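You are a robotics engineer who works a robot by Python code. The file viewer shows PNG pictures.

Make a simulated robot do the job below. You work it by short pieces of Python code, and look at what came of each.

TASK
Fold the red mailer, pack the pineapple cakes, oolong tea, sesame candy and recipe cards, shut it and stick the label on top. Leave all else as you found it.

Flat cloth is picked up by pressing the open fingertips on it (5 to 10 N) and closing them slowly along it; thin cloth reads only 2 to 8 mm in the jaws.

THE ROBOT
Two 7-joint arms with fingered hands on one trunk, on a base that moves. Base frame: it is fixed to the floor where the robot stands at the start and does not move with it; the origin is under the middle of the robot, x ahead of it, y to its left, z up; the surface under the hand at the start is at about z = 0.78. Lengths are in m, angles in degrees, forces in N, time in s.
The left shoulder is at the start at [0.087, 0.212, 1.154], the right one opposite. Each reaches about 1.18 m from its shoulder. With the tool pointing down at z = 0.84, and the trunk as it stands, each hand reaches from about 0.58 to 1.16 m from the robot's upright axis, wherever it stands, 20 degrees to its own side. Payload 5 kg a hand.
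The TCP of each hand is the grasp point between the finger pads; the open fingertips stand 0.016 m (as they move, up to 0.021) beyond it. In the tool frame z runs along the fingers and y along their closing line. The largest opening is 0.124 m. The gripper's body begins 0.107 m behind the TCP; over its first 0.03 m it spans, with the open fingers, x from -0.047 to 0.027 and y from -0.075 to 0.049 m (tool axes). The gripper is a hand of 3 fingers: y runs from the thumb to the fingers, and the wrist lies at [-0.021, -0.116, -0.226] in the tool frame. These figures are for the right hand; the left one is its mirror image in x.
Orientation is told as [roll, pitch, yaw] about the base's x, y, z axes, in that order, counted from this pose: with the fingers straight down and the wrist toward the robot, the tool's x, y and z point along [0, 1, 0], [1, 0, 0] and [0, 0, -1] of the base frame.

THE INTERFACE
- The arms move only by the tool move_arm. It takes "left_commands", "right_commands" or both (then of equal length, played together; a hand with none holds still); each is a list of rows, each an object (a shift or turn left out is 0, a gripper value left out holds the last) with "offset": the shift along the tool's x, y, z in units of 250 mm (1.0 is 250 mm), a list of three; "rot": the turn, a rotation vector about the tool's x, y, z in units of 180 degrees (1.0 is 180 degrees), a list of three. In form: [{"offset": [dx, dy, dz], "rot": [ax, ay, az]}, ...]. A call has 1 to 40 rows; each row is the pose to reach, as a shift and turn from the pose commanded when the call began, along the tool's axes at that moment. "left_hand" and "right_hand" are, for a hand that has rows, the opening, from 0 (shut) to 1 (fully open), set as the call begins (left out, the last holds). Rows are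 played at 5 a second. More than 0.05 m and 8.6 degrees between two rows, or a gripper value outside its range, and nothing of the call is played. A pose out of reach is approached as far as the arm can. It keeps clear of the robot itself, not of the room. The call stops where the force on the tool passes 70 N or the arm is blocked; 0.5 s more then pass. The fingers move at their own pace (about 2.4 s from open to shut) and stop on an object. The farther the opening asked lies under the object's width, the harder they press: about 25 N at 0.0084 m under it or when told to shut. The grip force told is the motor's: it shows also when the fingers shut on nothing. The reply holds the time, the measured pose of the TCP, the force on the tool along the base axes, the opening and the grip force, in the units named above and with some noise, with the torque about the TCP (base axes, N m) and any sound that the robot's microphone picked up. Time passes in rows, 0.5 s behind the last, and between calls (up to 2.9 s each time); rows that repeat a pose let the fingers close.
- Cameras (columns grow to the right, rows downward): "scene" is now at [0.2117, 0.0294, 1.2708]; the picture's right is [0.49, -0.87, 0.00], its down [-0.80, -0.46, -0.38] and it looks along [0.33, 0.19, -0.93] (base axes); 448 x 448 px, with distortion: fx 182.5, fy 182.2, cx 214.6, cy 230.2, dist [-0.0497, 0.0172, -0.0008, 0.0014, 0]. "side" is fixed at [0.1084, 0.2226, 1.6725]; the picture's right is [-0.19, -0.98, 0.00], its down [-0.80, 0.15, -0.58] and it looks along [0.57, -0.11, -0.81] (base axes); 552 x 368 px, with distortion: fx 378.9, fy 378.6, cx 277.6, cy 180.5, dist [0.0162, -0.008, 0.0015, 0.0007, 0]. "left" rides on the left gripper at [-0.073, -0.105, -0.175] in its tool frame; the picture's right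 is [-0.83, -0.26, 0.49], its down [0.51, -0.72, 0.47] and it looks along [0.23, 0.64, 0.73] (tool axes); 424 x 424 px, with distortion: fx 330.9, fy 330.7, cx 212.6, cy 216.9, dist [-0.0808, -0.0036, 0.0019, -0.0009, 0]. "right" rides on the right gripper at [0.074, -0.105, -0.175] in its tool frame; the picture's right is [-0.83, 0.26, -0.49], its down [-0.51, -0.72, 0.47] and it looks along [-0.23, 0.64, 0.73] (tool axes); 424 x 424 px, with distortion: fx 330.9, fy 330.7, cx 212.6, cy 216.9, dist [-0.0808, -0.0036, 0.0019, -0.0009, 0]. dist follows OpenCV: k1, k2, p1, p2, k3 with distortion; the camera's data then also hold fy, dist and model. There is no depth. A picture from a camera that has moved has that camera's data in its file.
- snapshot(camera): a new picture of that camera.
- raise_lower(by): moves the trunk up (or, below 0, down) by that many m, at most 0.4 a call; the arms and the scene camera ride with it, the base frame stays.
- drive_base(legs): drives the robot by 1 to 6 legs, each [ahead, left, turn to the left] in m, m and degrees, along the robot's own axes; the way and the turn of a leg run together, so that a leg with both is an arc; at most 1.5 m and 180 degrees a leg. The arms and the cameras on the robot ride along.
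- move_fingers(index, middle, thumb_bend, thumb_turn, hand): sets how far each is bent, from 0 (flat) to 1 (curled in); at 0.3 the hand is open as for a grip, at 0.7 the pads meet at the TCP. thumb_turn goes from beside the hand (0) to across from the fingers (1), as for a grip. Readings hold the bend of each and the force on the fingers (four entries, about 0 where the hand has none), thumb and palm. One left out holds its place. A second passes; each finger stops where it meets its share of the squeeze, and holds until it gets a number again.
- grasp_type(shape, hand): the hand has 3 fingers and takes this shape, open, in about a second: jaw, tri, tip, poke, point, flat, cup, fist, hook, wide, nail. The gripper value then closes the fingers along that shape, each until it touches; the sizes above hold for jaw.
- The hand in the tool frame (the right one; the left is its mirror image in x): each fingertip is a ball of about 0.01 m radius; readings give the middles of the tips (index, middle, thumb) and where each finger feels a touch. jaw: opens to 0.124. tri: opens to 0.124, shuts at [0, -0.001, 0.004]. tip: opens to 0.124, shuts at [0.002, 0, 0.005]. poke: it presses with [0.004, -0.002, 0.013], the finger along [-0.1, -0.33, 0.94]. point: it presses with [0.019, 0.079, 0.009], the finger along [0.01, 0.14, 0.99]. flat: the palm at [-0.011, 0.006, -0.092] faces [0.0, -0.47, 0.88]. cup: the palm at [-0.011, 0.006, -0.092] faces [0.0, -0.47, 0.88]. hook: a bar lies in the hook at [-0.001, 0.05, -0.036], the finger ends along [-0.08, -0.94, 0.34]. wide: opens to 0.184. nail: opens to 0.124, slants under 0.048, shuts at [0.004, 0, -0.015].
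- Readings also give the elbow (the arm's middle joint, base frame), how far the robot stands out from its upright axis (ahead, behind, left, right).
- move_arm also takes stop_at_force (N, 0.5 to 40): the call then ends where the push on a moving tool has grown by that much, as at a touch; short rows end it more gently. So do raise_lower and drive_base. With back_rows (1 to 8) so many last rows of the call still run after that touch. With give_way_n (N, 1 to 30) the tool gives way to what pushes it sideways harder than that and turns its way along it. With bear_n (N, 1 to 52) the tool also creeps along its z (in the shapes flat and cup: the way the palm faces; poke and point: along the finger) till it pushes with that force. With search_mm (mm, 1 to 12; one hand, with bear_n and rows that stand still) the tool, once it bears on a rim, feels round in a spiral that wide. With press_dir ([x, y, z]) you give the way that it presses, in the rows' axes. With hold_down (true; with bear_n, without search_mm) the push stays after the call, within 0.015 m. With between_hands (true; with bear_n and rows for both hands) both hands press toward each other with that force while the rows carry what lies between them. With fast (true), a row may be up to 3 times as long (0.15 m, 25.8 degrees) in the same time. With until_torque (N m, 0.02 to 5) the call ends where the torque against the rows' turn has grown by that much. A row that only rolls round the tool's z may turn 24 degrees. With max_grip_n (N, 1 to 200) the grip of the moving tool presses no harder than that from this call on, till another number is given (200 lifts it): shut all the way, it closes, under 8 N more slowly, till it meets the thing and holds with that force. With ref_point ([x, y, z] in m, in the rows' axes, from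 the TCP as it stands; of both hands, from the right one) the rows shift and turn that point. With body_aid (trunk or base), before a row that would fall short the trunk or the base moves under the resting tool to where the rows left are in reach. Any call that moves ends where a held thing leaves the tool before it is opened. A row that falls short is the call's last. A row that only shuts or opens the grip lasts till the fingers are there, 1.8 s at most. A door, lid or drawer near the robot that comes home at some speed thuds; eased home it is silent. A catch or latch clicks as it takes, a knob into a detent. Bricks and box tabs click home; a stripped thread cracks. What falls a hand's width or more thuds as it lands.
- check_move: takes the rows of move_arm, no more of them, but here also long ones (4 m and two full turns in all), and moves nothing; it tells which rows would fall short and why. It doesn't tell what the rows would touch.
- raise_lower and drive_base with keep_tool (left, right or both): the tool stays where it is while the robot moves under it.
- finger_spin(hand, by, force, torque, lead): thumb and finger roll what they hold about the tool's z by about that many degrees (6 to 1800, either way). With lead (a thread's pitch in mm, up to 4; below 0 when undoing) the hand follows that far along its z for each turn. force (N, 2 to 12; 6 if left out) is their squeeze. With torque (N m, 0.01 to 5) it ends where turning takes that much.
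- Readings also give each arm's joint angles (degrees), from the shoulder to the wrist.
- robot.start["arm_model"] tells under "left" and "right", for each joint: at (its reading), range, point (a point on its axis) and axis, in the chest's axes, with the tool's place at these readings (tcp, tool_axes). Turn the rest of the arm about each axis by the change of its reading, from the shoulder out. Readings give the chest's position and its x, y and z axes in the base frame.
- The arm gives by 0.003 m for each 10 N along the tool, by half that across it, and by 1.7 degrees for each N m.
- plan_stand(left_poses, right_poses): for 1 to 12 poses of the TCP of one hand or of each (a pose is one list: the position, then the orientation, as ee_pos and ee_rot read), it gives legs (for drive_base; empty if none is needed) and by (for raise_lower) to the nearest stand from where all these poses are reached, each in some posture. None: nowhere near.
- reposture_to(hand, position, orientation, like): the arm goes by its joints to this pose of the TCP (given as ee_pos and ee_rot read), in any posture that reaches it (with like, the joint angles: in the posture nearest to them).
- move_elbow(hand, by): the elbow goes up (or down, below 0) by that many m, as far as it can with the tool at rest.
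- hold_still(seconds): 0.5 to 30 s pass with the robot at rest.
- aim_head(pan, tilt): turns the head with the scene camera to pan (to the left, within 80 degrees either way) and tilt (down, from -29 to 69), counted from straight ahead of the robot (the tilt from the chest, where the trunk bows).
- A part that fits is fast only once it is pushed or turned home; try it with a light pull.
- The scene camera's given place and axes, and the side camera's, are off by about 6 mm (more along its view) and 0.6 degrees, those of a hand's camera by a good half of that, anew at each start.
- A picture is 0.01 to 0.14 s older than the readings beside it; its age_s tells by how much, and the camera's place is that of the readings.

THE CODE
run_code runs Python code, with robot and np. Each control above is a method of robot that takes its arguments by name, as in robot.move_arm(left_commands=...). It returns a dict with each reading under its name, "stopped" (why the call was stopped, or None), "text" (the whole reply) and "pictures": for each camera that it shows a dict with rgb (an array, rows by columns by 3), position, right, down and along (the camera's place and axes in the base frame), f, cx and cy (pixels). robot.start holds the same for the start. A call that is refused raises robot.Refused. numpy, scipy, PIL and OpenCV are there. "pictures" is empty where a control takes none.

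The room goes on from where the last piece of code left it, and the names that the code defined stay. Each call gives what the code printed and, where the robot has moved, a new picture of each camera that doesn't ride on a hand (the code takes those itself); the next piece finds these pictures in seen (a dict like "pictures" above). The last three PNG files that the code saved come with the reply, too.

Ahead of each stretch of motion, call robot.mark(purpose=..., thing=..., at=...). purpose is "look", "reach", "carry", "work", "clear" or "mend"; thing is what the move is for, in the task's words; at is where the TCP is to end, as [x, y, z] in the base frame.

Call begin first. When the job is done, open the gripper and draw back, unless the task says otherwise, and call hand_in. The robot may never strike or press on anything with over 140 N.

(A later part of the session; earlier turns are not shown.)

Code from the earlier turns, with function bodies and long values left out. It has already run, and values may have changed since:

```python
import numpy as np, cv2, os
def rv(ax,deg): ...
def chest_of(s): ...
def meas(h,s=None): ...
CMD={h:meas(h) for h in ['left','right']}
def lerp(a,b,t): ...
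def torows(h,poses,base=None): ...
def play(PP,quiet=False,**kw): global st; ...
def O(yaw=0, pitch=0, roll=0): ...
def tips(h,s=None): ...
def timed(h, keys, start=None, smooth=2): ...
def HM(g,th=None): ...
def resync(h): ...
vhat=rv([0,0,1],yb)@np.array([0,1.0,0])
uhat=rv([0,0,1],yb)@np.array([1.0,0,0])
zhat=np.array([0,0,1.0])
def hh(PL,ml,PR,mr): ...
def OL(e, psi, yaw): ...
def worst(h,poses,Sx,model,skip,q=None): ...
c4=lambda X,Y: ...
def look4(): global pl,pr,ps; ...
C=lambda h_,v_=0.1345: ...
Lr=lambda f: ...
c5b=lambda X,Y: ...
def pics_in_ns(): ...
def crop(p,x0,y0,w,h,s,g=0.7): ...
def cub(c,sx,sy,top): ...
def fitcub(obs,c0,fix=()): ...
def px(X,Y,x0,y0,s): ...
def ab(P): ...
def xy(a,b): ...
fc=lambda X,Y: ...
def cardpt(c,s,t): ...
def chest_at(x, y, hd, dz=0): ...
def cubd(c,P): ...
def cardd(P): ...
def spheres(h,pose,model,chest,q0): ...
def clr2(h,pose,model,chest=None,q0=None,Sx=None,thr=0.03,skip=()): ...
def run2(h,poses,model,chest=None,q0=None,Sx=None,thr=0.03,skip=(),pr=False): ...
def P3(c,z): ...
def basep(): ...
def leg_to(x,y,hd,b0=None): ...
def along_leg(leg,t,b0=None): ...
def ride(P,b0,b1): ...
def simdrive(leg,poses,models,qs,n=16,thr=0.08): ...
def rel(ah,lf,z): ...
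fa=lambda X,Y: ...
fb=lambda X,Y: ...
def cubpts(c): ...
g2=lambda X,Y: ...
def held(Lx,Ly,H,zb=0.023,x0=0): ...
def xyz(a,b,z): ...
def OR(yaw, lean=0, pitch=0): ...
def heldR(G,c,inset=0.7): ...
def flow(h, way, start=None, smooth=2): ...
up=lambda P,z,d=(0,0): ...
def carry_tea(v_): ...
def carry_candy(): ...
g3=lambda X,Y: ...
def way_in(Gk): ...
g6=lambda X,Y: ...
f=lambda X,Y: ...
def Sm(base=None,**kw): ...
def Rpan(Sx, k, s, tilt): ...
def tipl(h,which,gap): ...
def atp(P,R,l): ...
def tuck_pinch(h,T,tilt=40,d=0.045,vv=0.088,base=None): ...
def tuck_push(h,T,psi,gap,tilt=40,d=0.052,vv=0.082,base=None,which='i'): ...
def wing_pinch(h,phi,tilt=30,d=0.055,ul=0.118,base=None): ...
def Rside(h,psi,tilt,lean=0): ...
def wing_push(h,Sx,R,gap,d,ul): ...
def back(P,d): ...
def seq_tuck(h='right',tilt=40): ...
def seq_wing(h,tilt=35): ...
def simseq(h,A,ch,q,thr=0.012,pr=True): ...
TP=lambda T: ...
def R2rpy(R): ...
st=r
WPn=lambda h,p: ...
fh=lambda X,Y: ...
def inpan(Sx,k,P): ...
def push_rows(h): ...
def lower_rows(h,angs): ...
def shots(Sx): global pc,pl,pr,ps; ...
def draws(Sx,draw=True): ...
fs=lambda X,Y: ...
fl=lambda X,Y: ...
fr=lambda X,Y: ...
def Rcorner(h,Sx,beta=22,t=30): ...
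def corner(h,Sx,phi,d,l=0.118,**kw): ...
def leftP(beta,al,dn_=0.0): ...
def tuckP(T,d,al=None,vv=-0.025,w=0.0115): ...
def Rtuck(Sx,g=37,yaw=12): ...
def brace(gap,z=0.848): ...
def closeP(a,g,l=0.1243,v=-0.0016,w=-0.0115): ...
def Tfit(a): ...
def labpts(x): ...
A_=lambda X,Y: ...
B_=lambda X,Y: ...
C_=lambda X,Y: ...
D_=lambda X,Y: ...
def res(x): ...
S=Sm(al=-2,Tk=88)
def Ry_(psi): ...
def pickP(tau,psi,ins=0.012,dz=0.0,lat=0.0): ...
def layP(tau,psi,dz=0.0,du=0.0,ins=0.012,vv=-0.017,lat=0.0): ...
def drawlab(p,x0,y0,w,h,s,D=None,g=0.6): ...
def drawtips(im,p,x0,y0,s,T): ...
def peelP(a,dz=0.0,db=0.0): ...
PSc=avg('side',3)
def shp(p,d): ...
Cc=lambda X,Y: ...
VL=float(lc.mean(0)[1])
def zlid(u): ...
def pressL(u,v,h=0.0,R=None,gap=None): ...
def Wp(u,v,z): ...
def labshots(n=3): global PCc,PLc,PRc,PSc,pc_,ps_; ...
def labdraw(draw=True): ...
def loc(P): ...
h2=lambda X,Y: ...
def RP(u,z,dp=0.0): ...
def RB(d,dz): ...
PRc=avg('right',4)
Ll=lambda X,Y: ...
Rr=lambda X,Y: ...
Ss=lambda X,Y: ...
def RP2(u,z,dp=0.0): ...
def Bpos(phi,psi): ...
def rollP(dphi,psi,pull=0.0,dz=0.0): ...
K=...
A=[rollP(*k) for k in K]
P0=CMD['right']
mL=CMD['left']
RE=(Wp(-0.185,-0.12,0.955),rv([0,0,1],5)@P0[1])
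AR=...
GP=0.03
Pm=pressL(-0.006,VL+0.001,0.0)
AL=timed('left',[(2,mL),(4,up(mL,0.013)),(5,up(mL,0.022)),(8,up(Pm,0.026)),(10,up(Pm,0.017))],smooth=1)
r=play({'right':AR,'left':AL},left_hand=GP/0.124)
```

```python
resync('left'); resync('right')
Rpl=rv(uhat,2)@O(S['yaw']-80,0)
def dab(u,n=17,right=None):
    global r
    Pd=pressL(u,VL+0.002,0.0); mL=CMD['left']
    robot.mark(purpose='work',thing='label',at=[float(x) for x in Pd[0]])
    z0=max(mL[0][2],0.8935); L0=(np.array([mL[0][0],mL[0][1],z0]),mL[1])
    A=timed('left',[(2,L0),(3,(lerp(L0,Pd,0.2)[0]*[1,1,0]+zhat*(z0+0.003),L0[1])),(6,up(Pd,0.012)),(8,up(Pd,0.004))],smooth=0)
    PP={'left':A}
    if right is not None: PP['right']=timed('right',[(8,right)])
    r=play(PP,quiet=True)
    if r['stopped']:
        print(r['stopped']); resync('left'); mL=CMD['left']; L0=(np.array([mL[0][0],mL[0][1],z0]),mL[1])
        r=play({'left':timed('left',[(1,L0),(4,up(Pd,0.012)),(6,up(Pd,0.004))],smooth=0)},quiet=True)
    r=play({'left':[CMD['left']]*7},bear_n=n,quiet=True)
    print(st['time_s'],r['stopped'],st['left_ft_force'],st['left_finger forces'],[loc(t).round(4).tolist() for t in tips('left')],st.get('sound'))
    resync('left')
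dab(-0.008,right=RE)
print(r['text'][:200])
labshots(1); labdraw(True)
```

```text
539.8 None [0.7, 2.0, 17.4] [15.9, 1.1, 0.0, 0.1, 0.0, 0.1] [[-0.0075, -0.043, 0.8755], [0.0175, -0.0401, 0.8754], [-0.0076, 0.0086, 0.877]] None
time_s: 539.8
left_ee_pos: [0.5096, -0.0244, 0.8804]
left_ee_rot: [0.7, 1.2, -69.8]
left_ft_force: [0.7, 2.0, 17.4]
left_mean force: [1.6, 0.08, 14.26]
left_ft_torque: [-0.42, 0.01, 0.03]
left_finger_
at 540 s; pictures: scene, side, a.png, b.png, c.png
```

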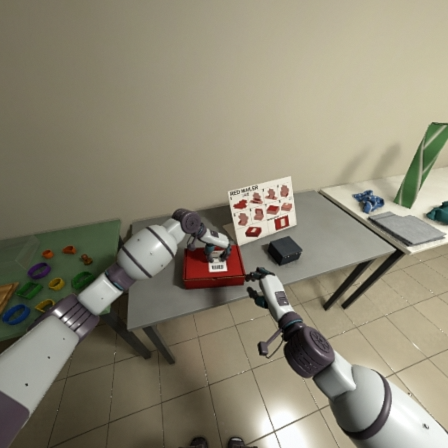

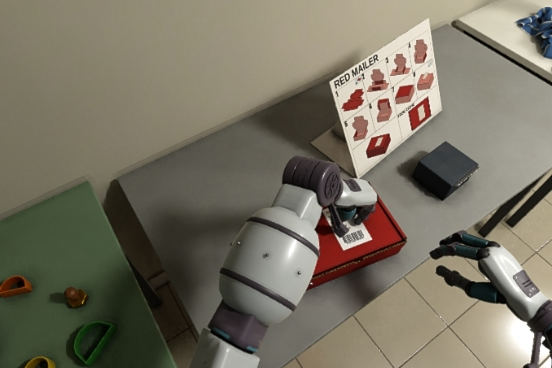

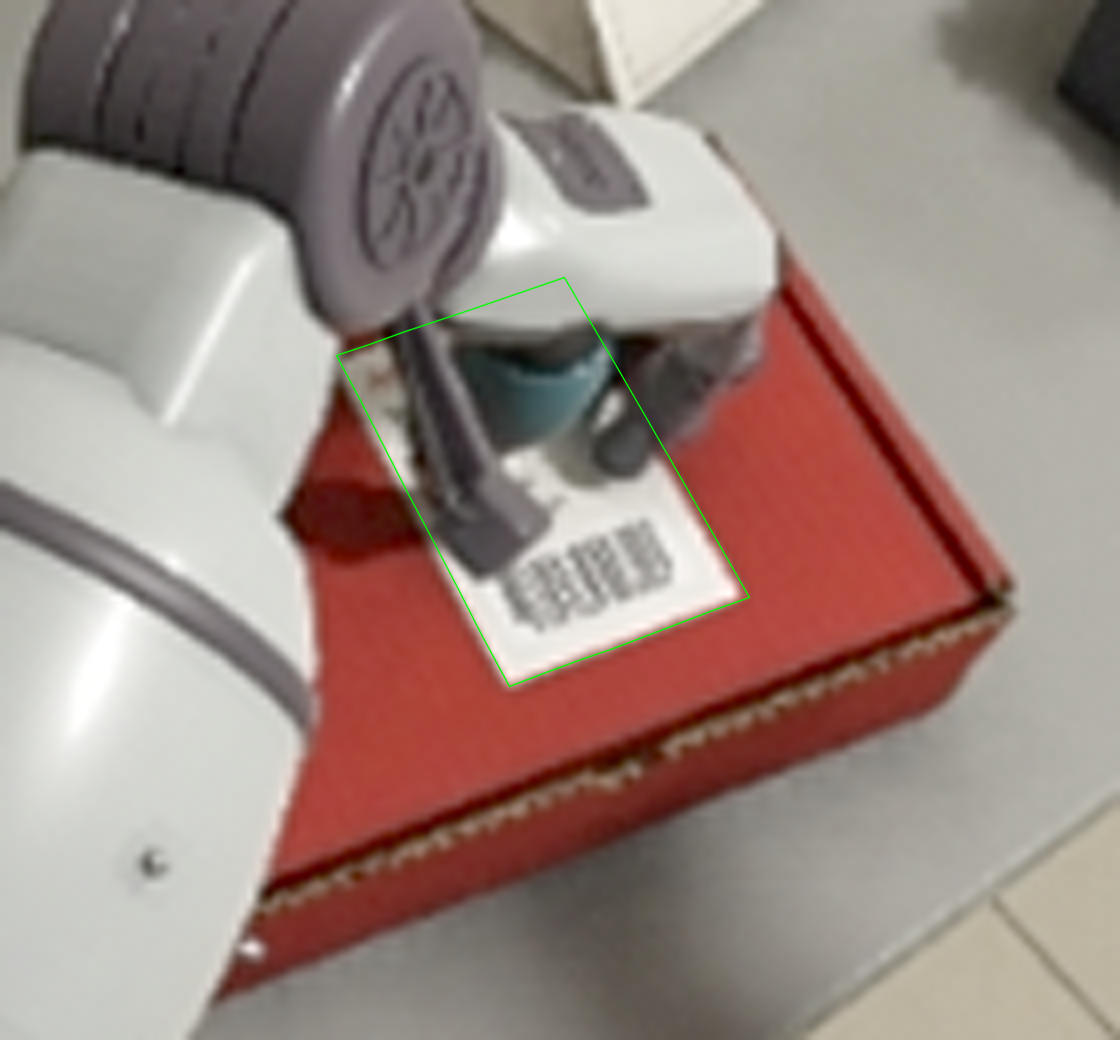

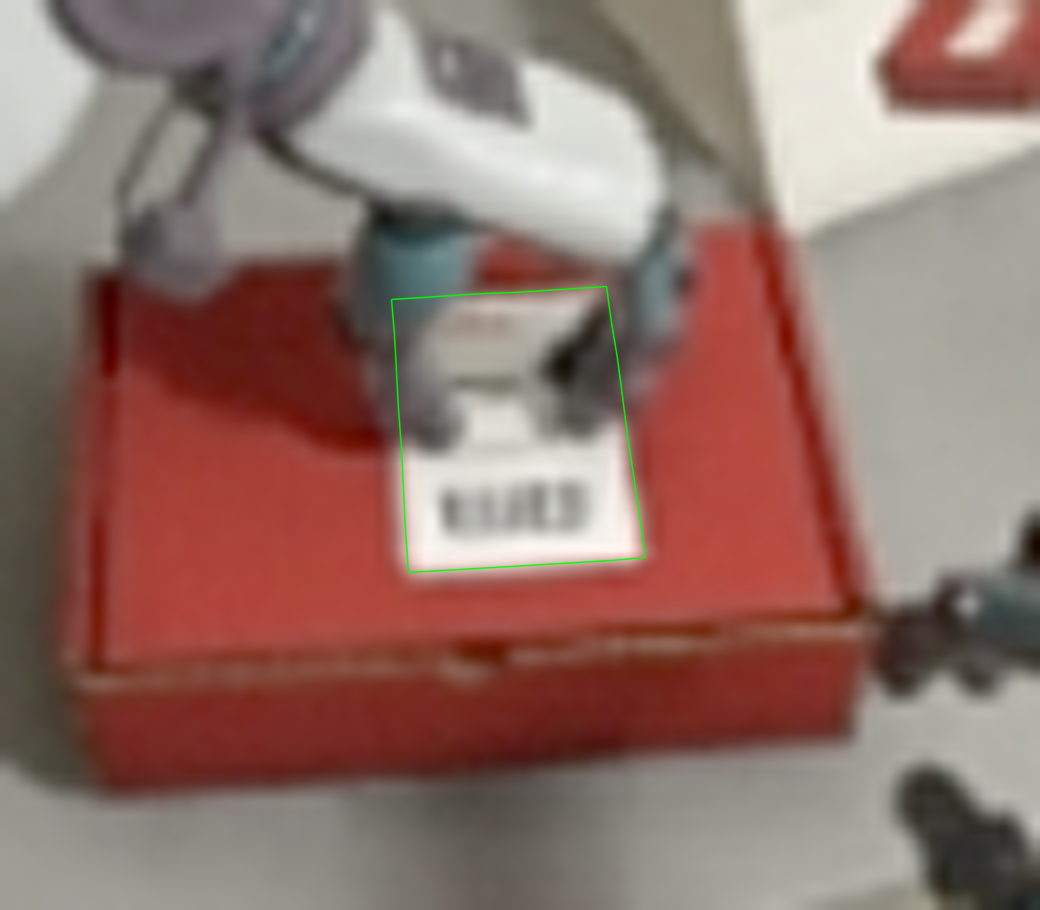

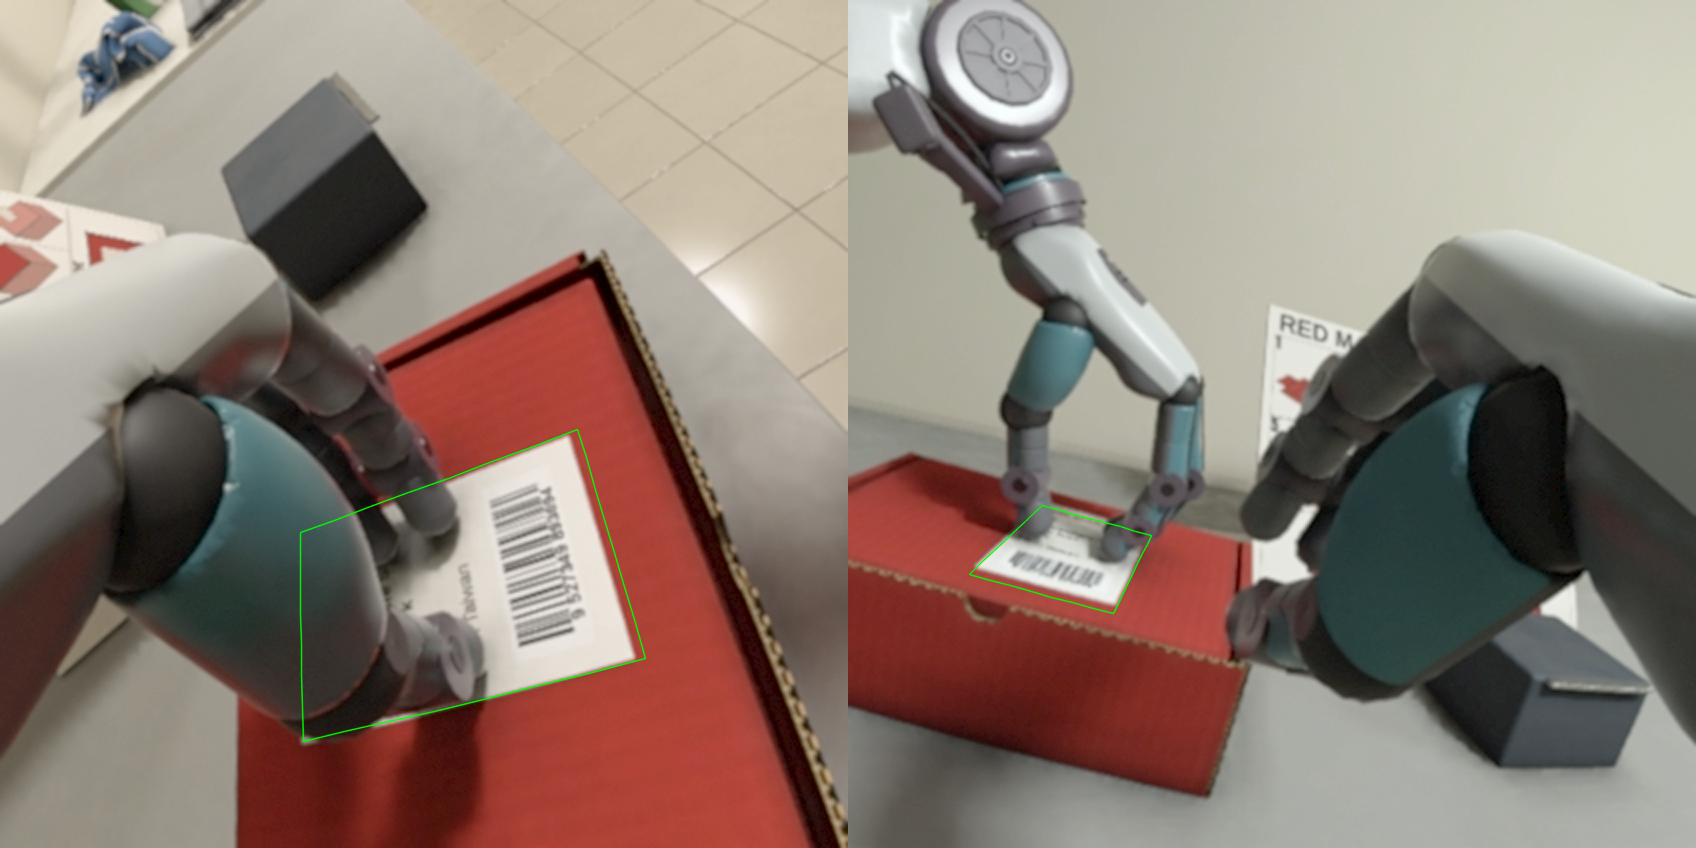

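```python
def rock(dth,n=15,rows=3,hold=3):
    global r
    mL=CMD['left']; c=mL[0]+mL[1]@np.array([0,0,0.015]); A=[]
    for k in range(rows+hold):
        Rk=rv(uhat,dth*min(1,(k+1)/rows)); A.append((c+Rk@(mL[0]-c),Rk@mL[1]))
    r=play({'left':A},bear_n=n,quiet=True)
    print(st['time_s'],r['stopped'],st['left_ft_force'],st['left_finger forces'],[loc(t).round(4).tolist() for t in tips('left')]); resync('left')
robot.mark(purpose='work',thing='label',at=[float(x) for x in meas('left')[0]])
rock(-4)
Rpl=rv(uhat,-2)@O(S['yaw']-80,0)
dab(-0.046,n=15)
labshots(1); labdraw(True)
```

```text
541.3 None [1.1, 2.0, 14.2] [0.1, 0.0, 0.0, 0.1, 14.0, 0.0] [[-0.0075, -0.0444, 0.8758], [0.0164, -0.0393, 0.8765], [-0.0084, 0.0082, 0.8772]]
545.1 None [0.3, 0.7, 14.5] [0.0, 0.0, 0.0, 0.0, 13.9, 0.0] [[-0.0451, -0.0437, 0.8761], [-0.0212, -0.0385, 0.8766], [-0.047, 0.0088, 0.8759]] None
at 545 s; pictures: scene, side, a.png, b.png, c.png
```

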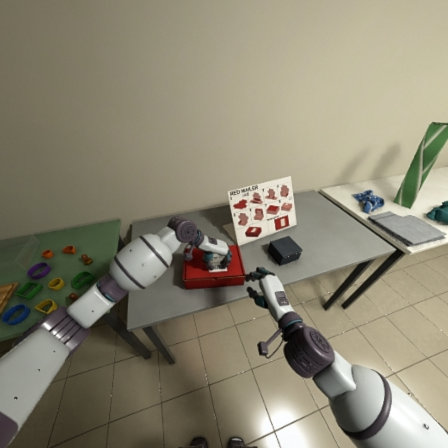

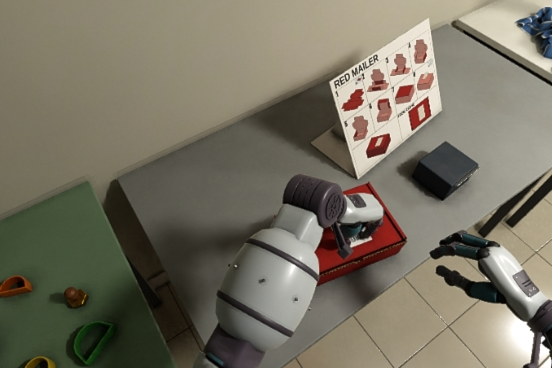

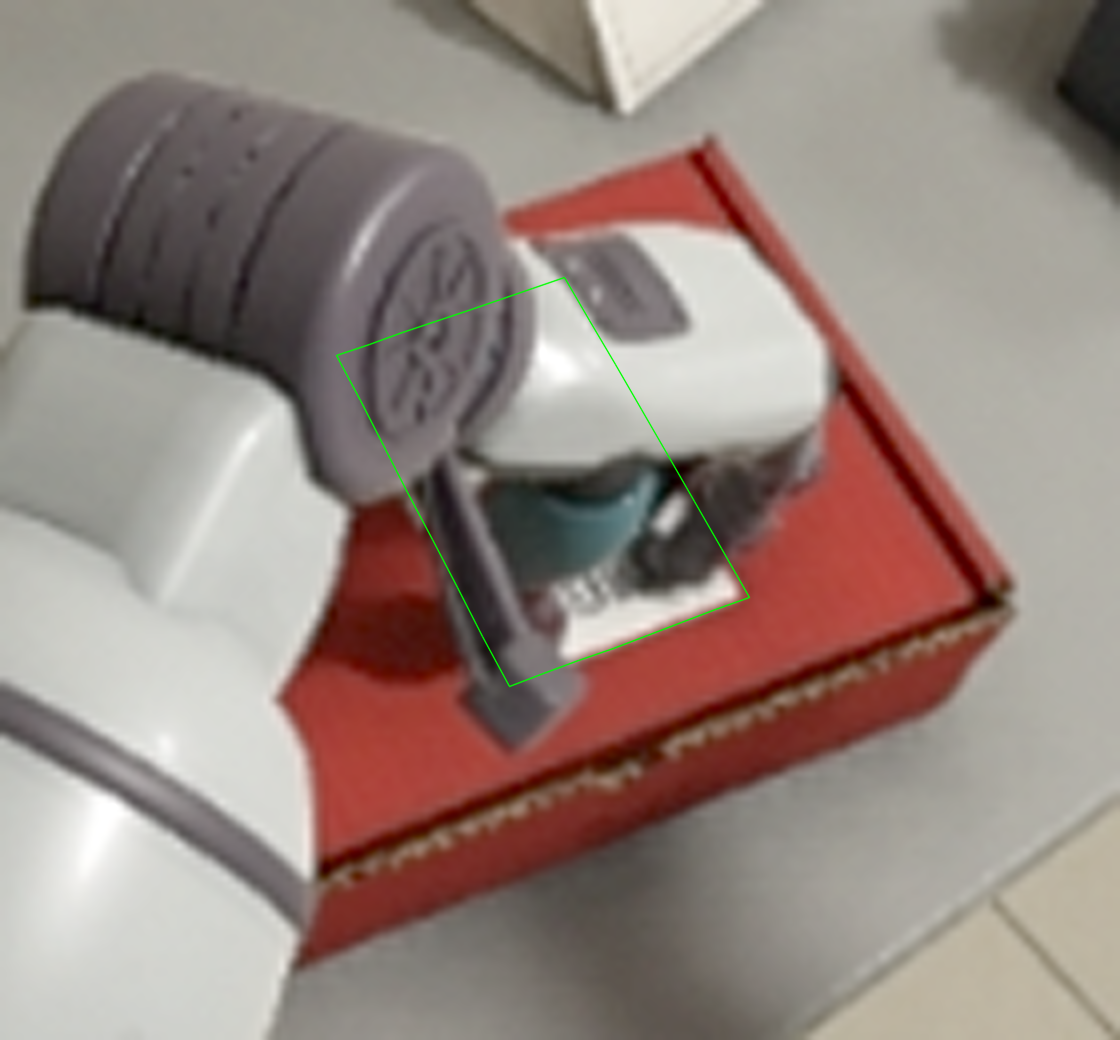

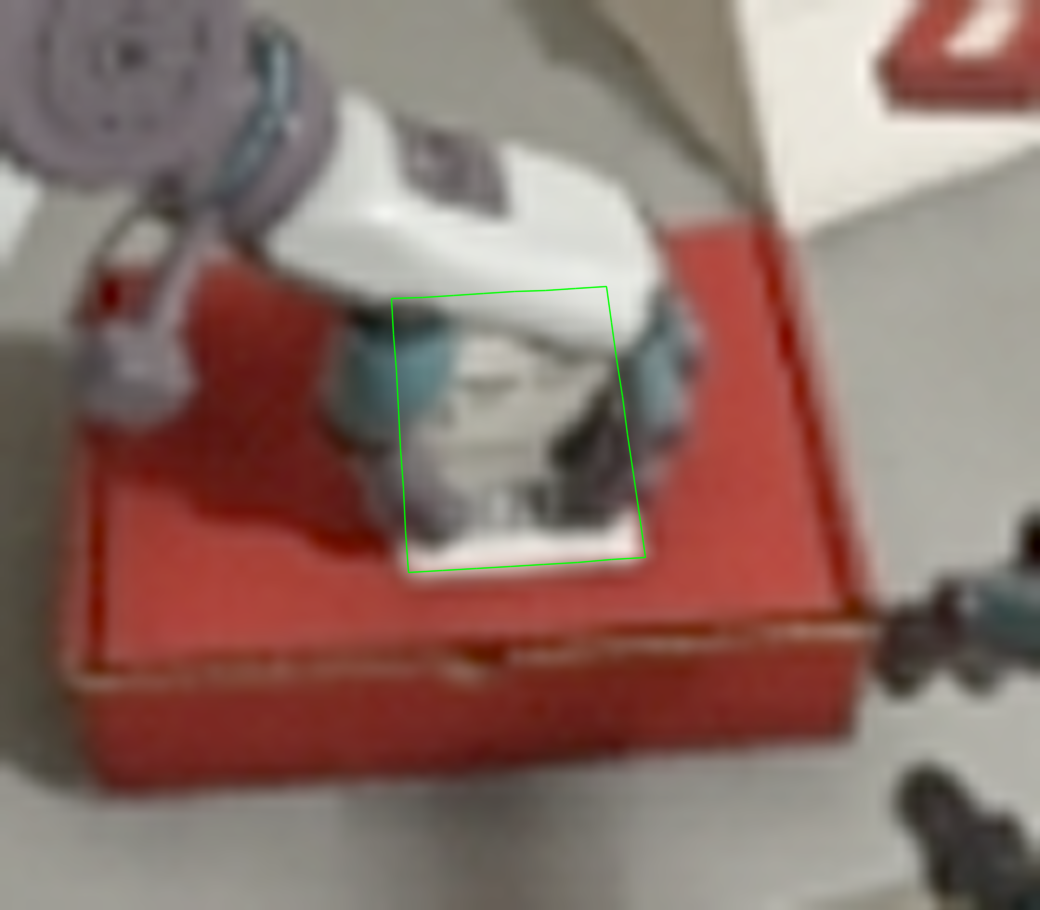

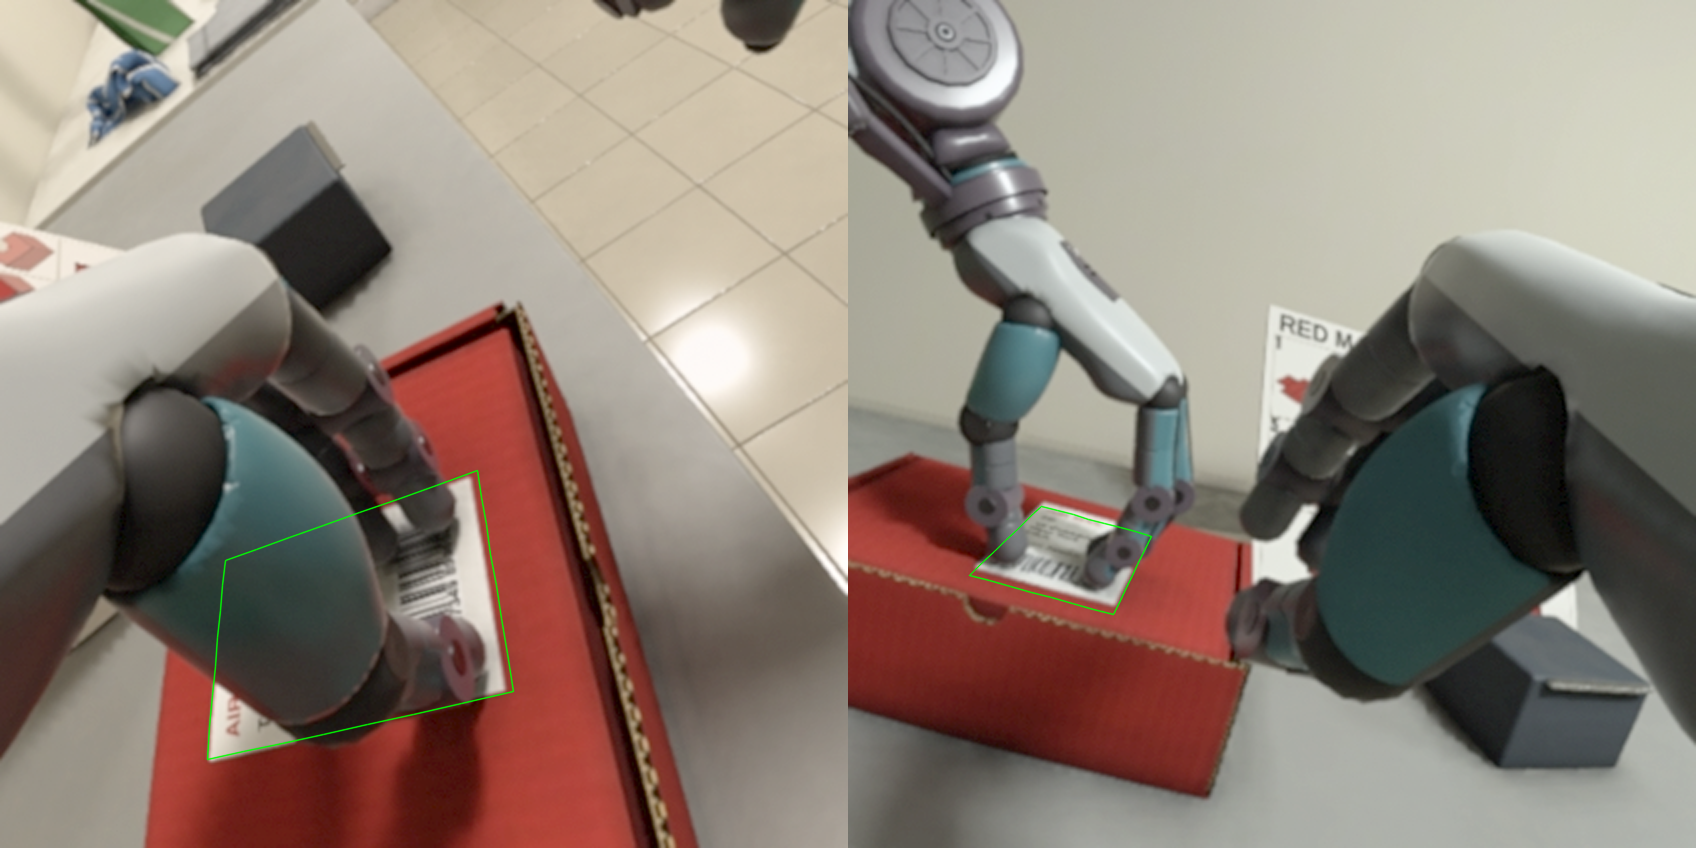

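```python
robot.mark(purpose='work',thing='label',at=[float(x) for x in meas('left')[0]])
rock(4)
Rpl=rv(uhat,1.5)@O(S['yaw']-80,0)
VL0=VL; VL=VL0+0.004
dab(0.031,n=16); VL=VL0
labshots(1); labdraw(True)
```

```text
546.8 None [0.3, 0.5, 16.8] [11.2, 4.7, 0.0, 0.1, 0.1, 0.1] [[-0.0463, -0.0445, 0.8738], [-0.0214, -0.0401, 0.8738], [-0.0456, 0.0048, 0.8756]]
550.8 None [-1.3, 0.7, 17.0] [10.2, 6.6, 0.1, 0.0, 0.1, 0.1] [[0.0303, -0.0405, 0.8754], [0.0533, -0.0364, 0.8759], [0.0292, 0.0097, 0.8788]] None
at 551 s; pictures: scene, side, a.png, b.png, c.png
```

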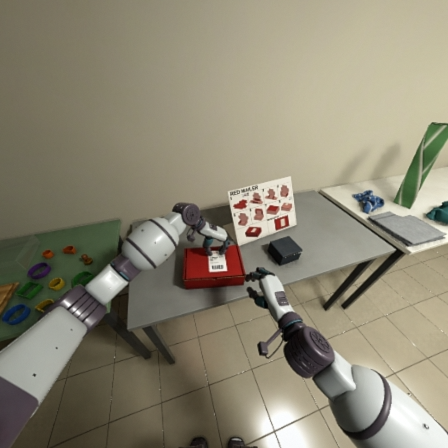

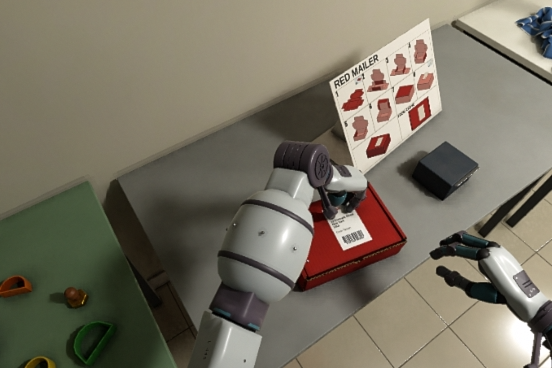

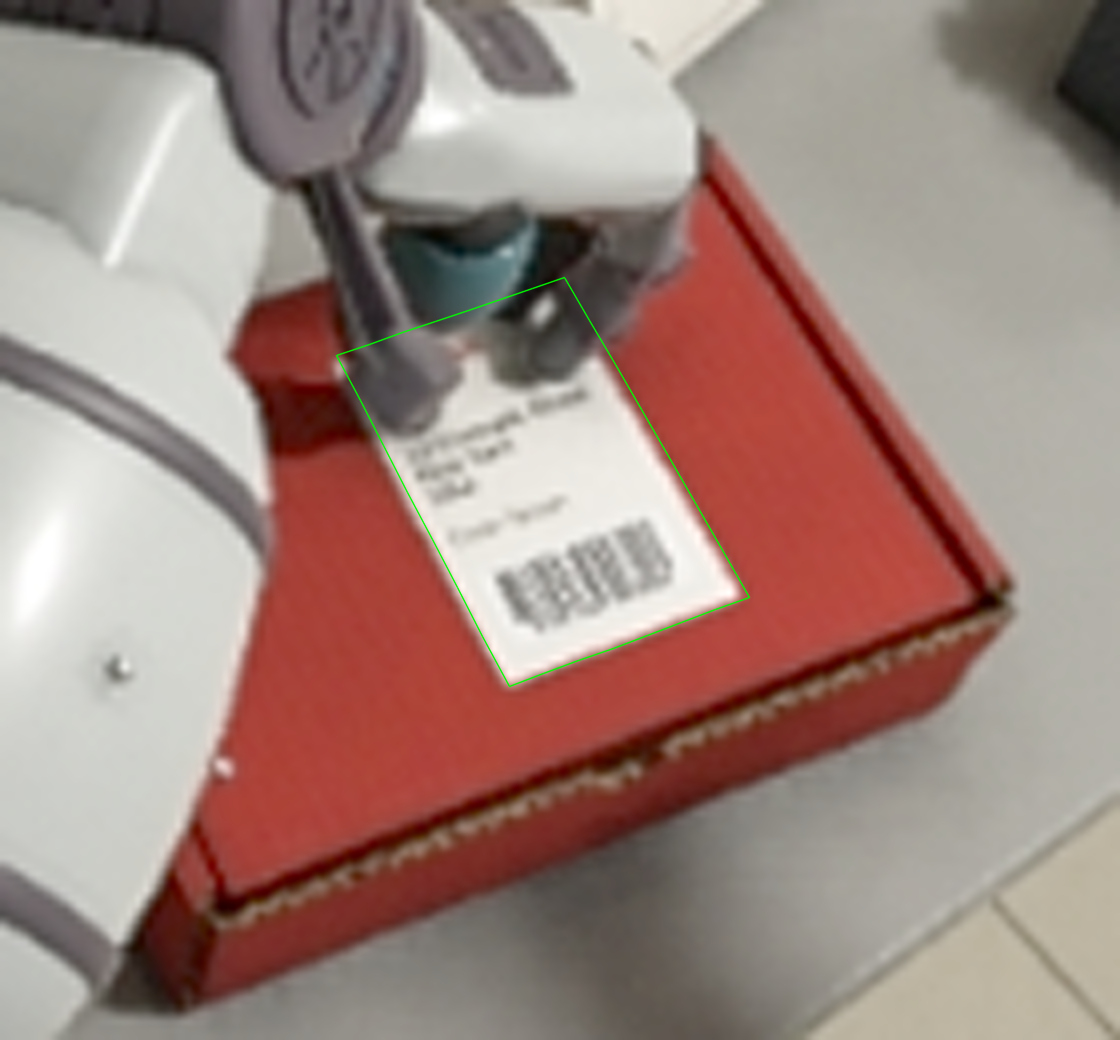

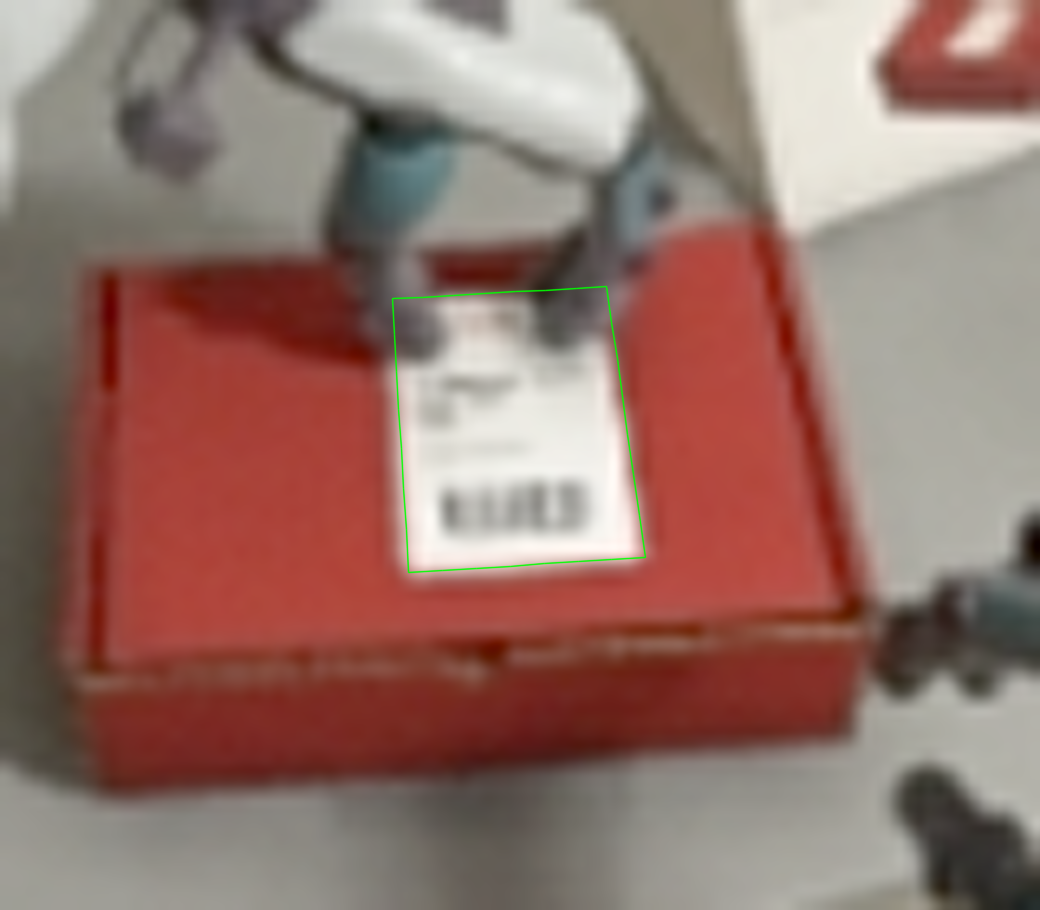

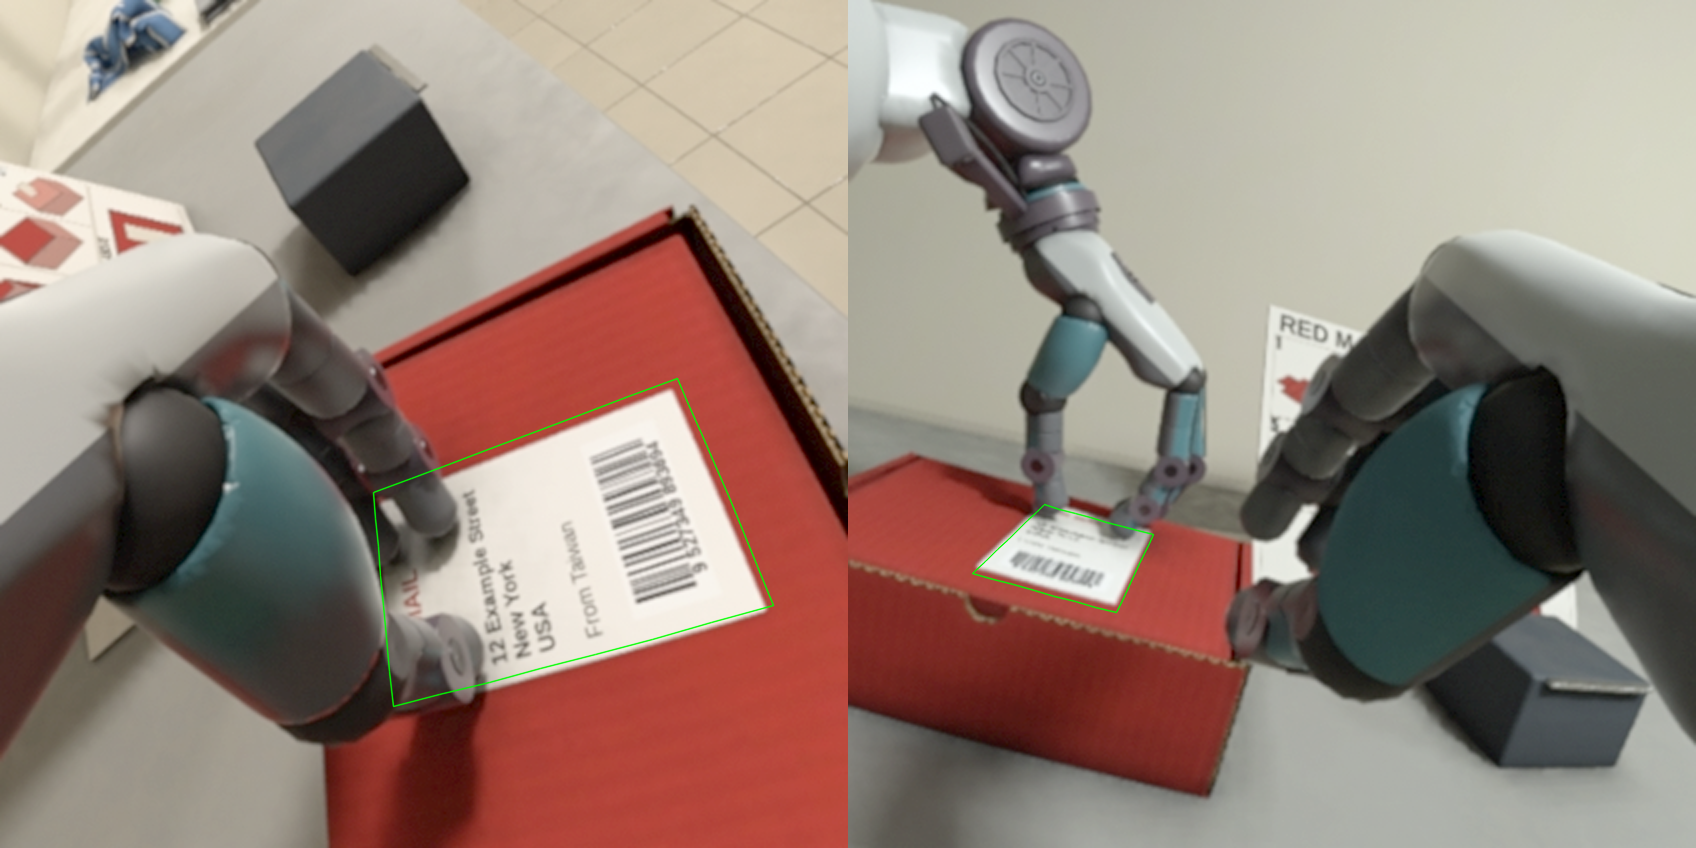

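```python
before=(PSc,PRc)
mL=CMD['left']
A=[mL]*3+[(mL[0]+vhat*d,mL[1]) for d in (0.003,0.007,0.011,0.015,0.018)]
robot.mark(purpose='work',thing='label',at=[float(x) for x in A[-1][0]])
r=play({'left':A},bear_n=5)
print(st['left_finger forces'],[loc(t).round(4).tolist() for t in tips('left')]); resync('left')
labshots(2); labdraw(True)
```

```text
t 552.7 stopped: None
left pos [0.5424, 0.0033, 0.883] rot [0.1, 2.3, -70.0] F [0.4, 0.2, 2.5] T [-0.05, -0.04, 0.04] gap 0.0311 gf 0.2 ff [0.8, 1.8, 0.0, 0.0, 0.0, 0.0] 
   q [58.7, 24.6, -47.2, 85.7, 67.4, -73.7, -36.9] elbow [0.1509, 0.3299, 1.0436]
  >> left joints allow a turn about the tool's z of: [140.0, -150.0]
[0.8, 1.8, 0.0, 0.0, 0.0, 0.0] [[0.0313, -0.0216, 0.8776], [0.0537, -0.0181, 0.8774], [0.0298, 0.029, 0.8806]]
at 553 s; pictures: scene, side, a.png, b.png, c.png
```

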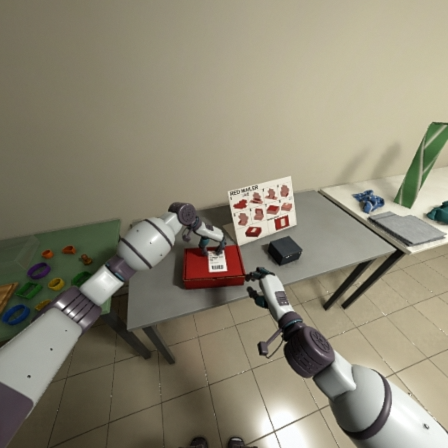

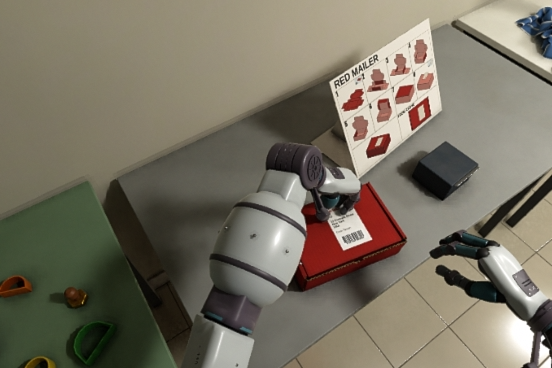

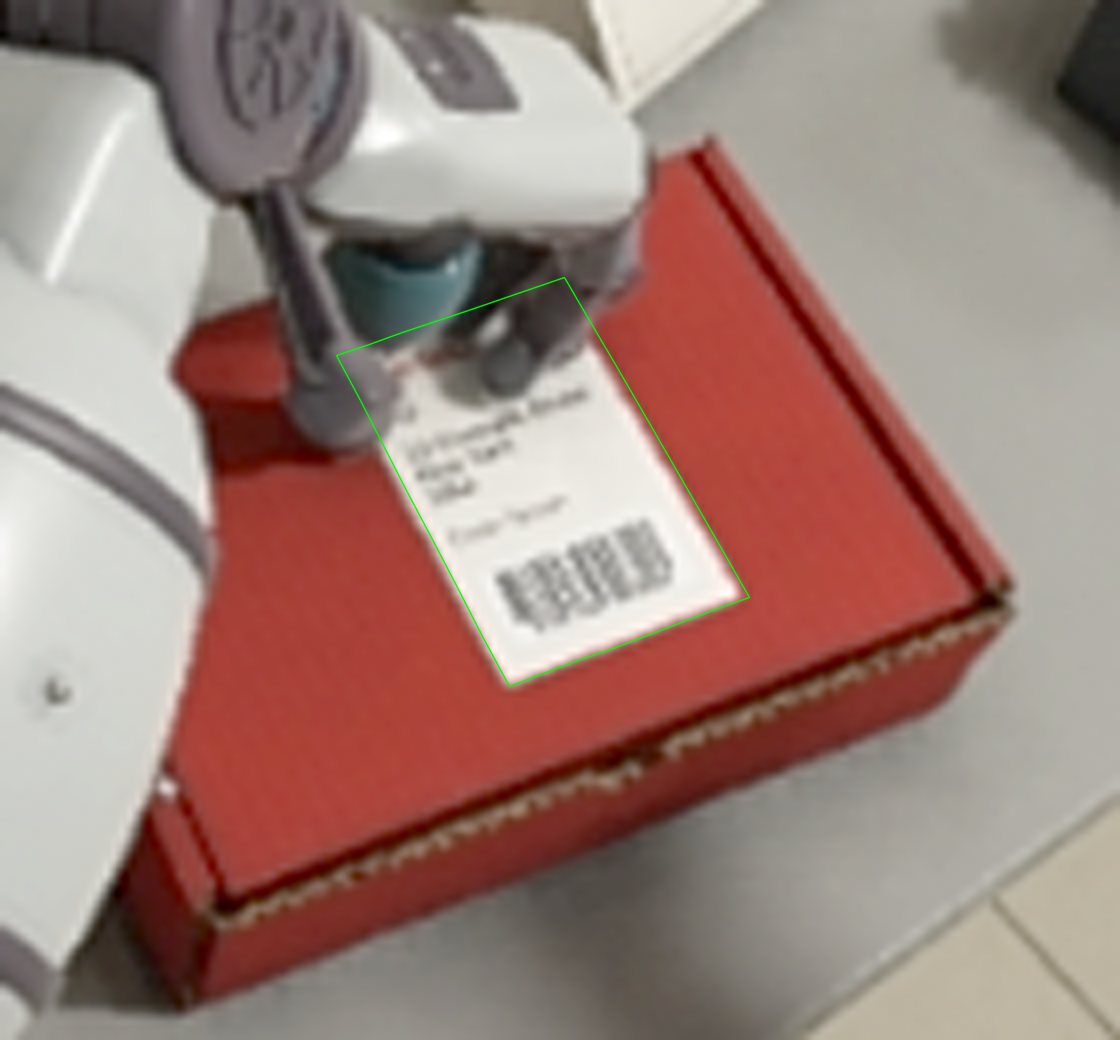

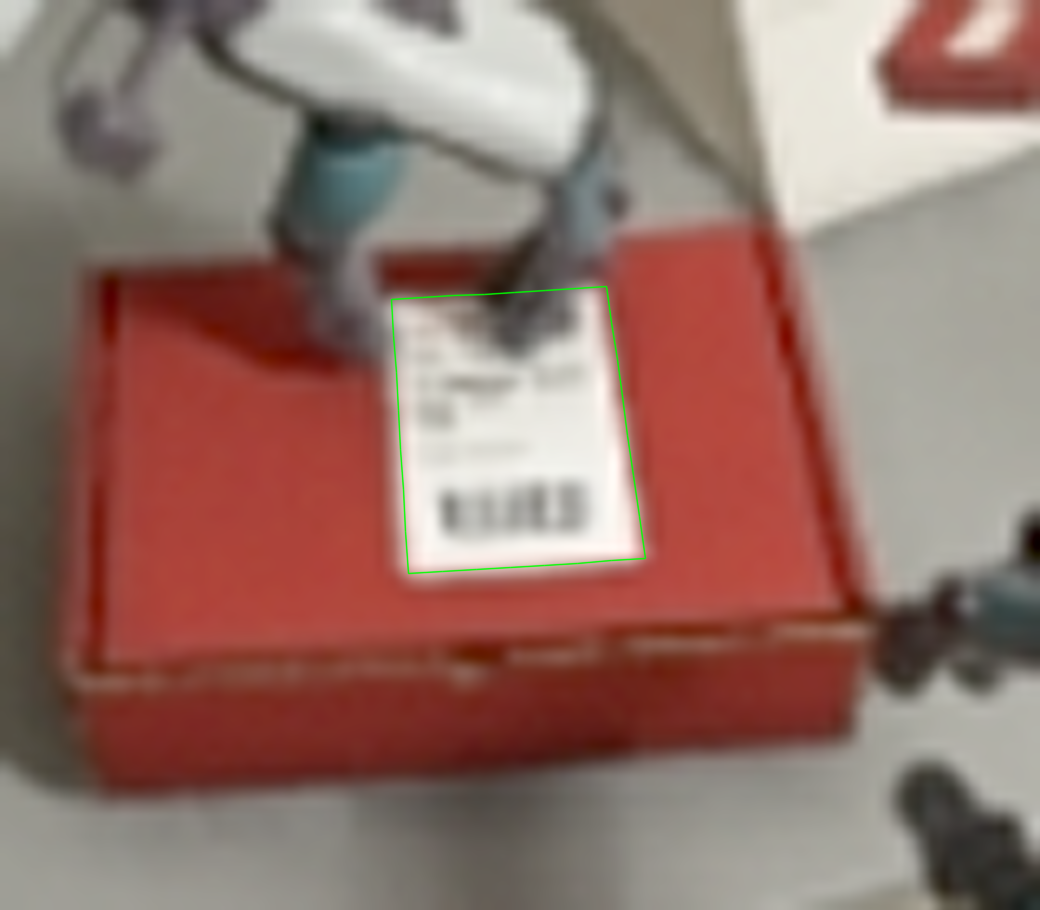

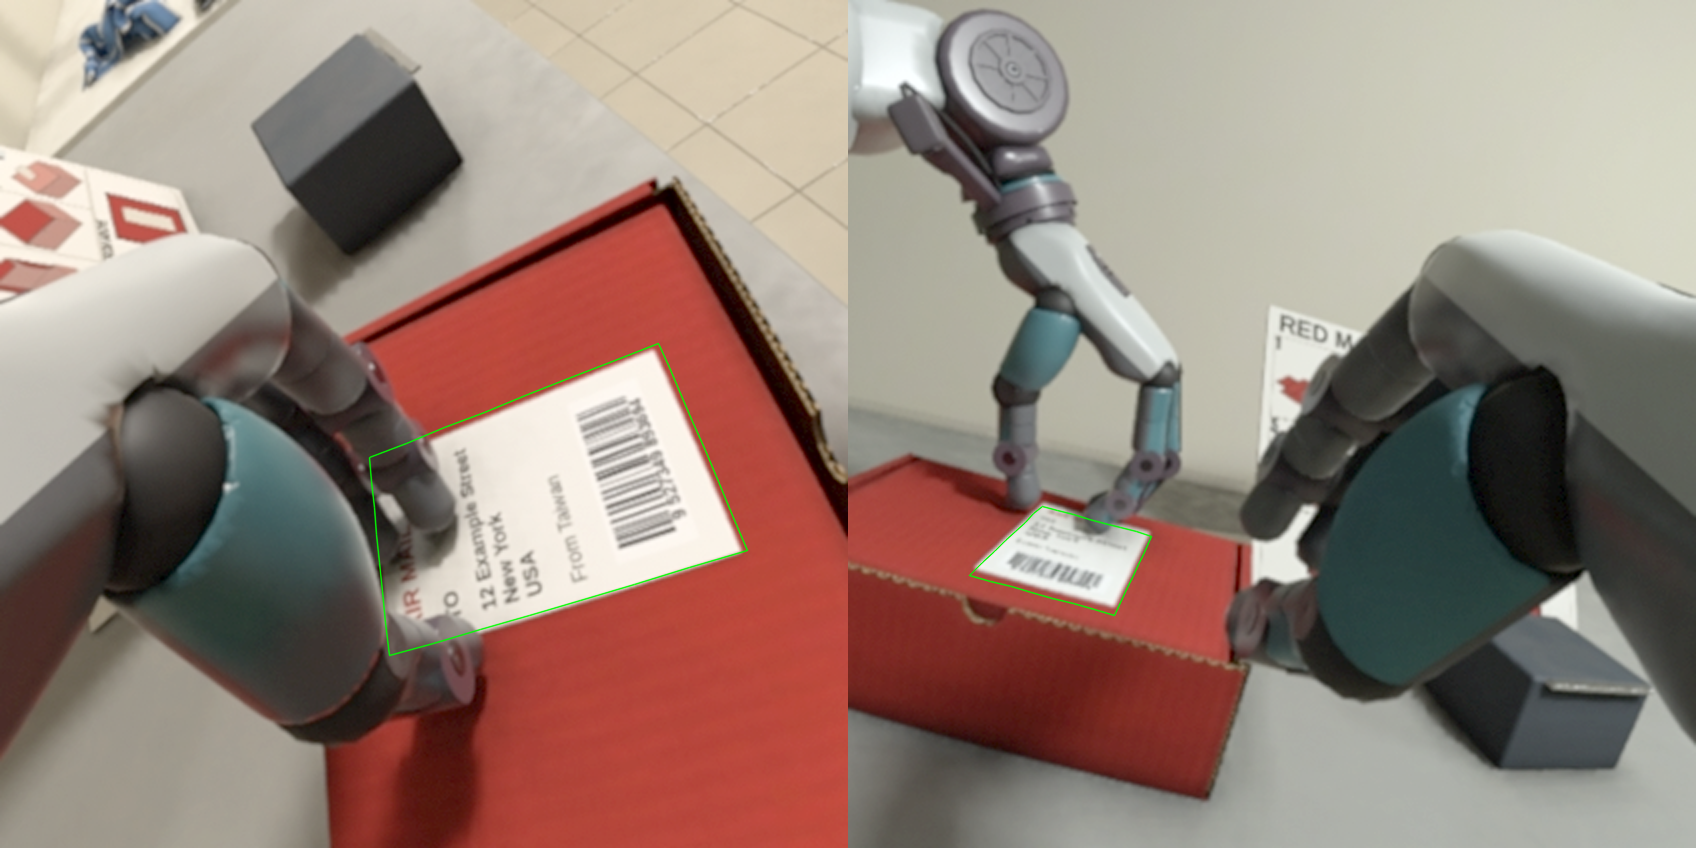

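```python
mL=CMD['left']
A=[mL]*2+[(mL[0]-vhat*d,mL[1]) for d in (0.002,0.005,0.008,0.011,0.014)]
robot.mark(purpose='work',thing='label',at=[float(x) for x in A[-1][0]])
before=(PSc,PRc)
r=play({'left':A},bear_n=5)
print(st['left_finger forces'],[loc(t).round(4).tolist() for t in tips('left')]); resync('left')
labshots(2); labdraw(True)
```

```text
t 554.6 stopped: None
left pos [0.5445, -0.0092, 0.8812] rot [0.1, 2.3, -69.9] F [-0.2, 2.5, 7.8] T [-0.16, -0.04, 0.0] gap 0.0298 gf 0.2 ff [4.6, 3.8, 0.0, 0.1, 0.0, 0.0] 
   q [59.0, 23.5, -47.6, 85.1, 66.6, -73.6, -36.3] elbow [0.1548, 0.3228, 1.0431]
  >> left joints allow a turn about the tool's z of: [140.0, -150.0]
[4.6, 3.8, 0.0, 0.1, 0.0, 0.0] [[0.0287, -0.0345, 0.8747], [0.0543, -0.0303, 0.8755], [0.0296, 0.0163, 0.8788]]
at 555 s; pictures: scene, side, a.png, b.png, c.png
```

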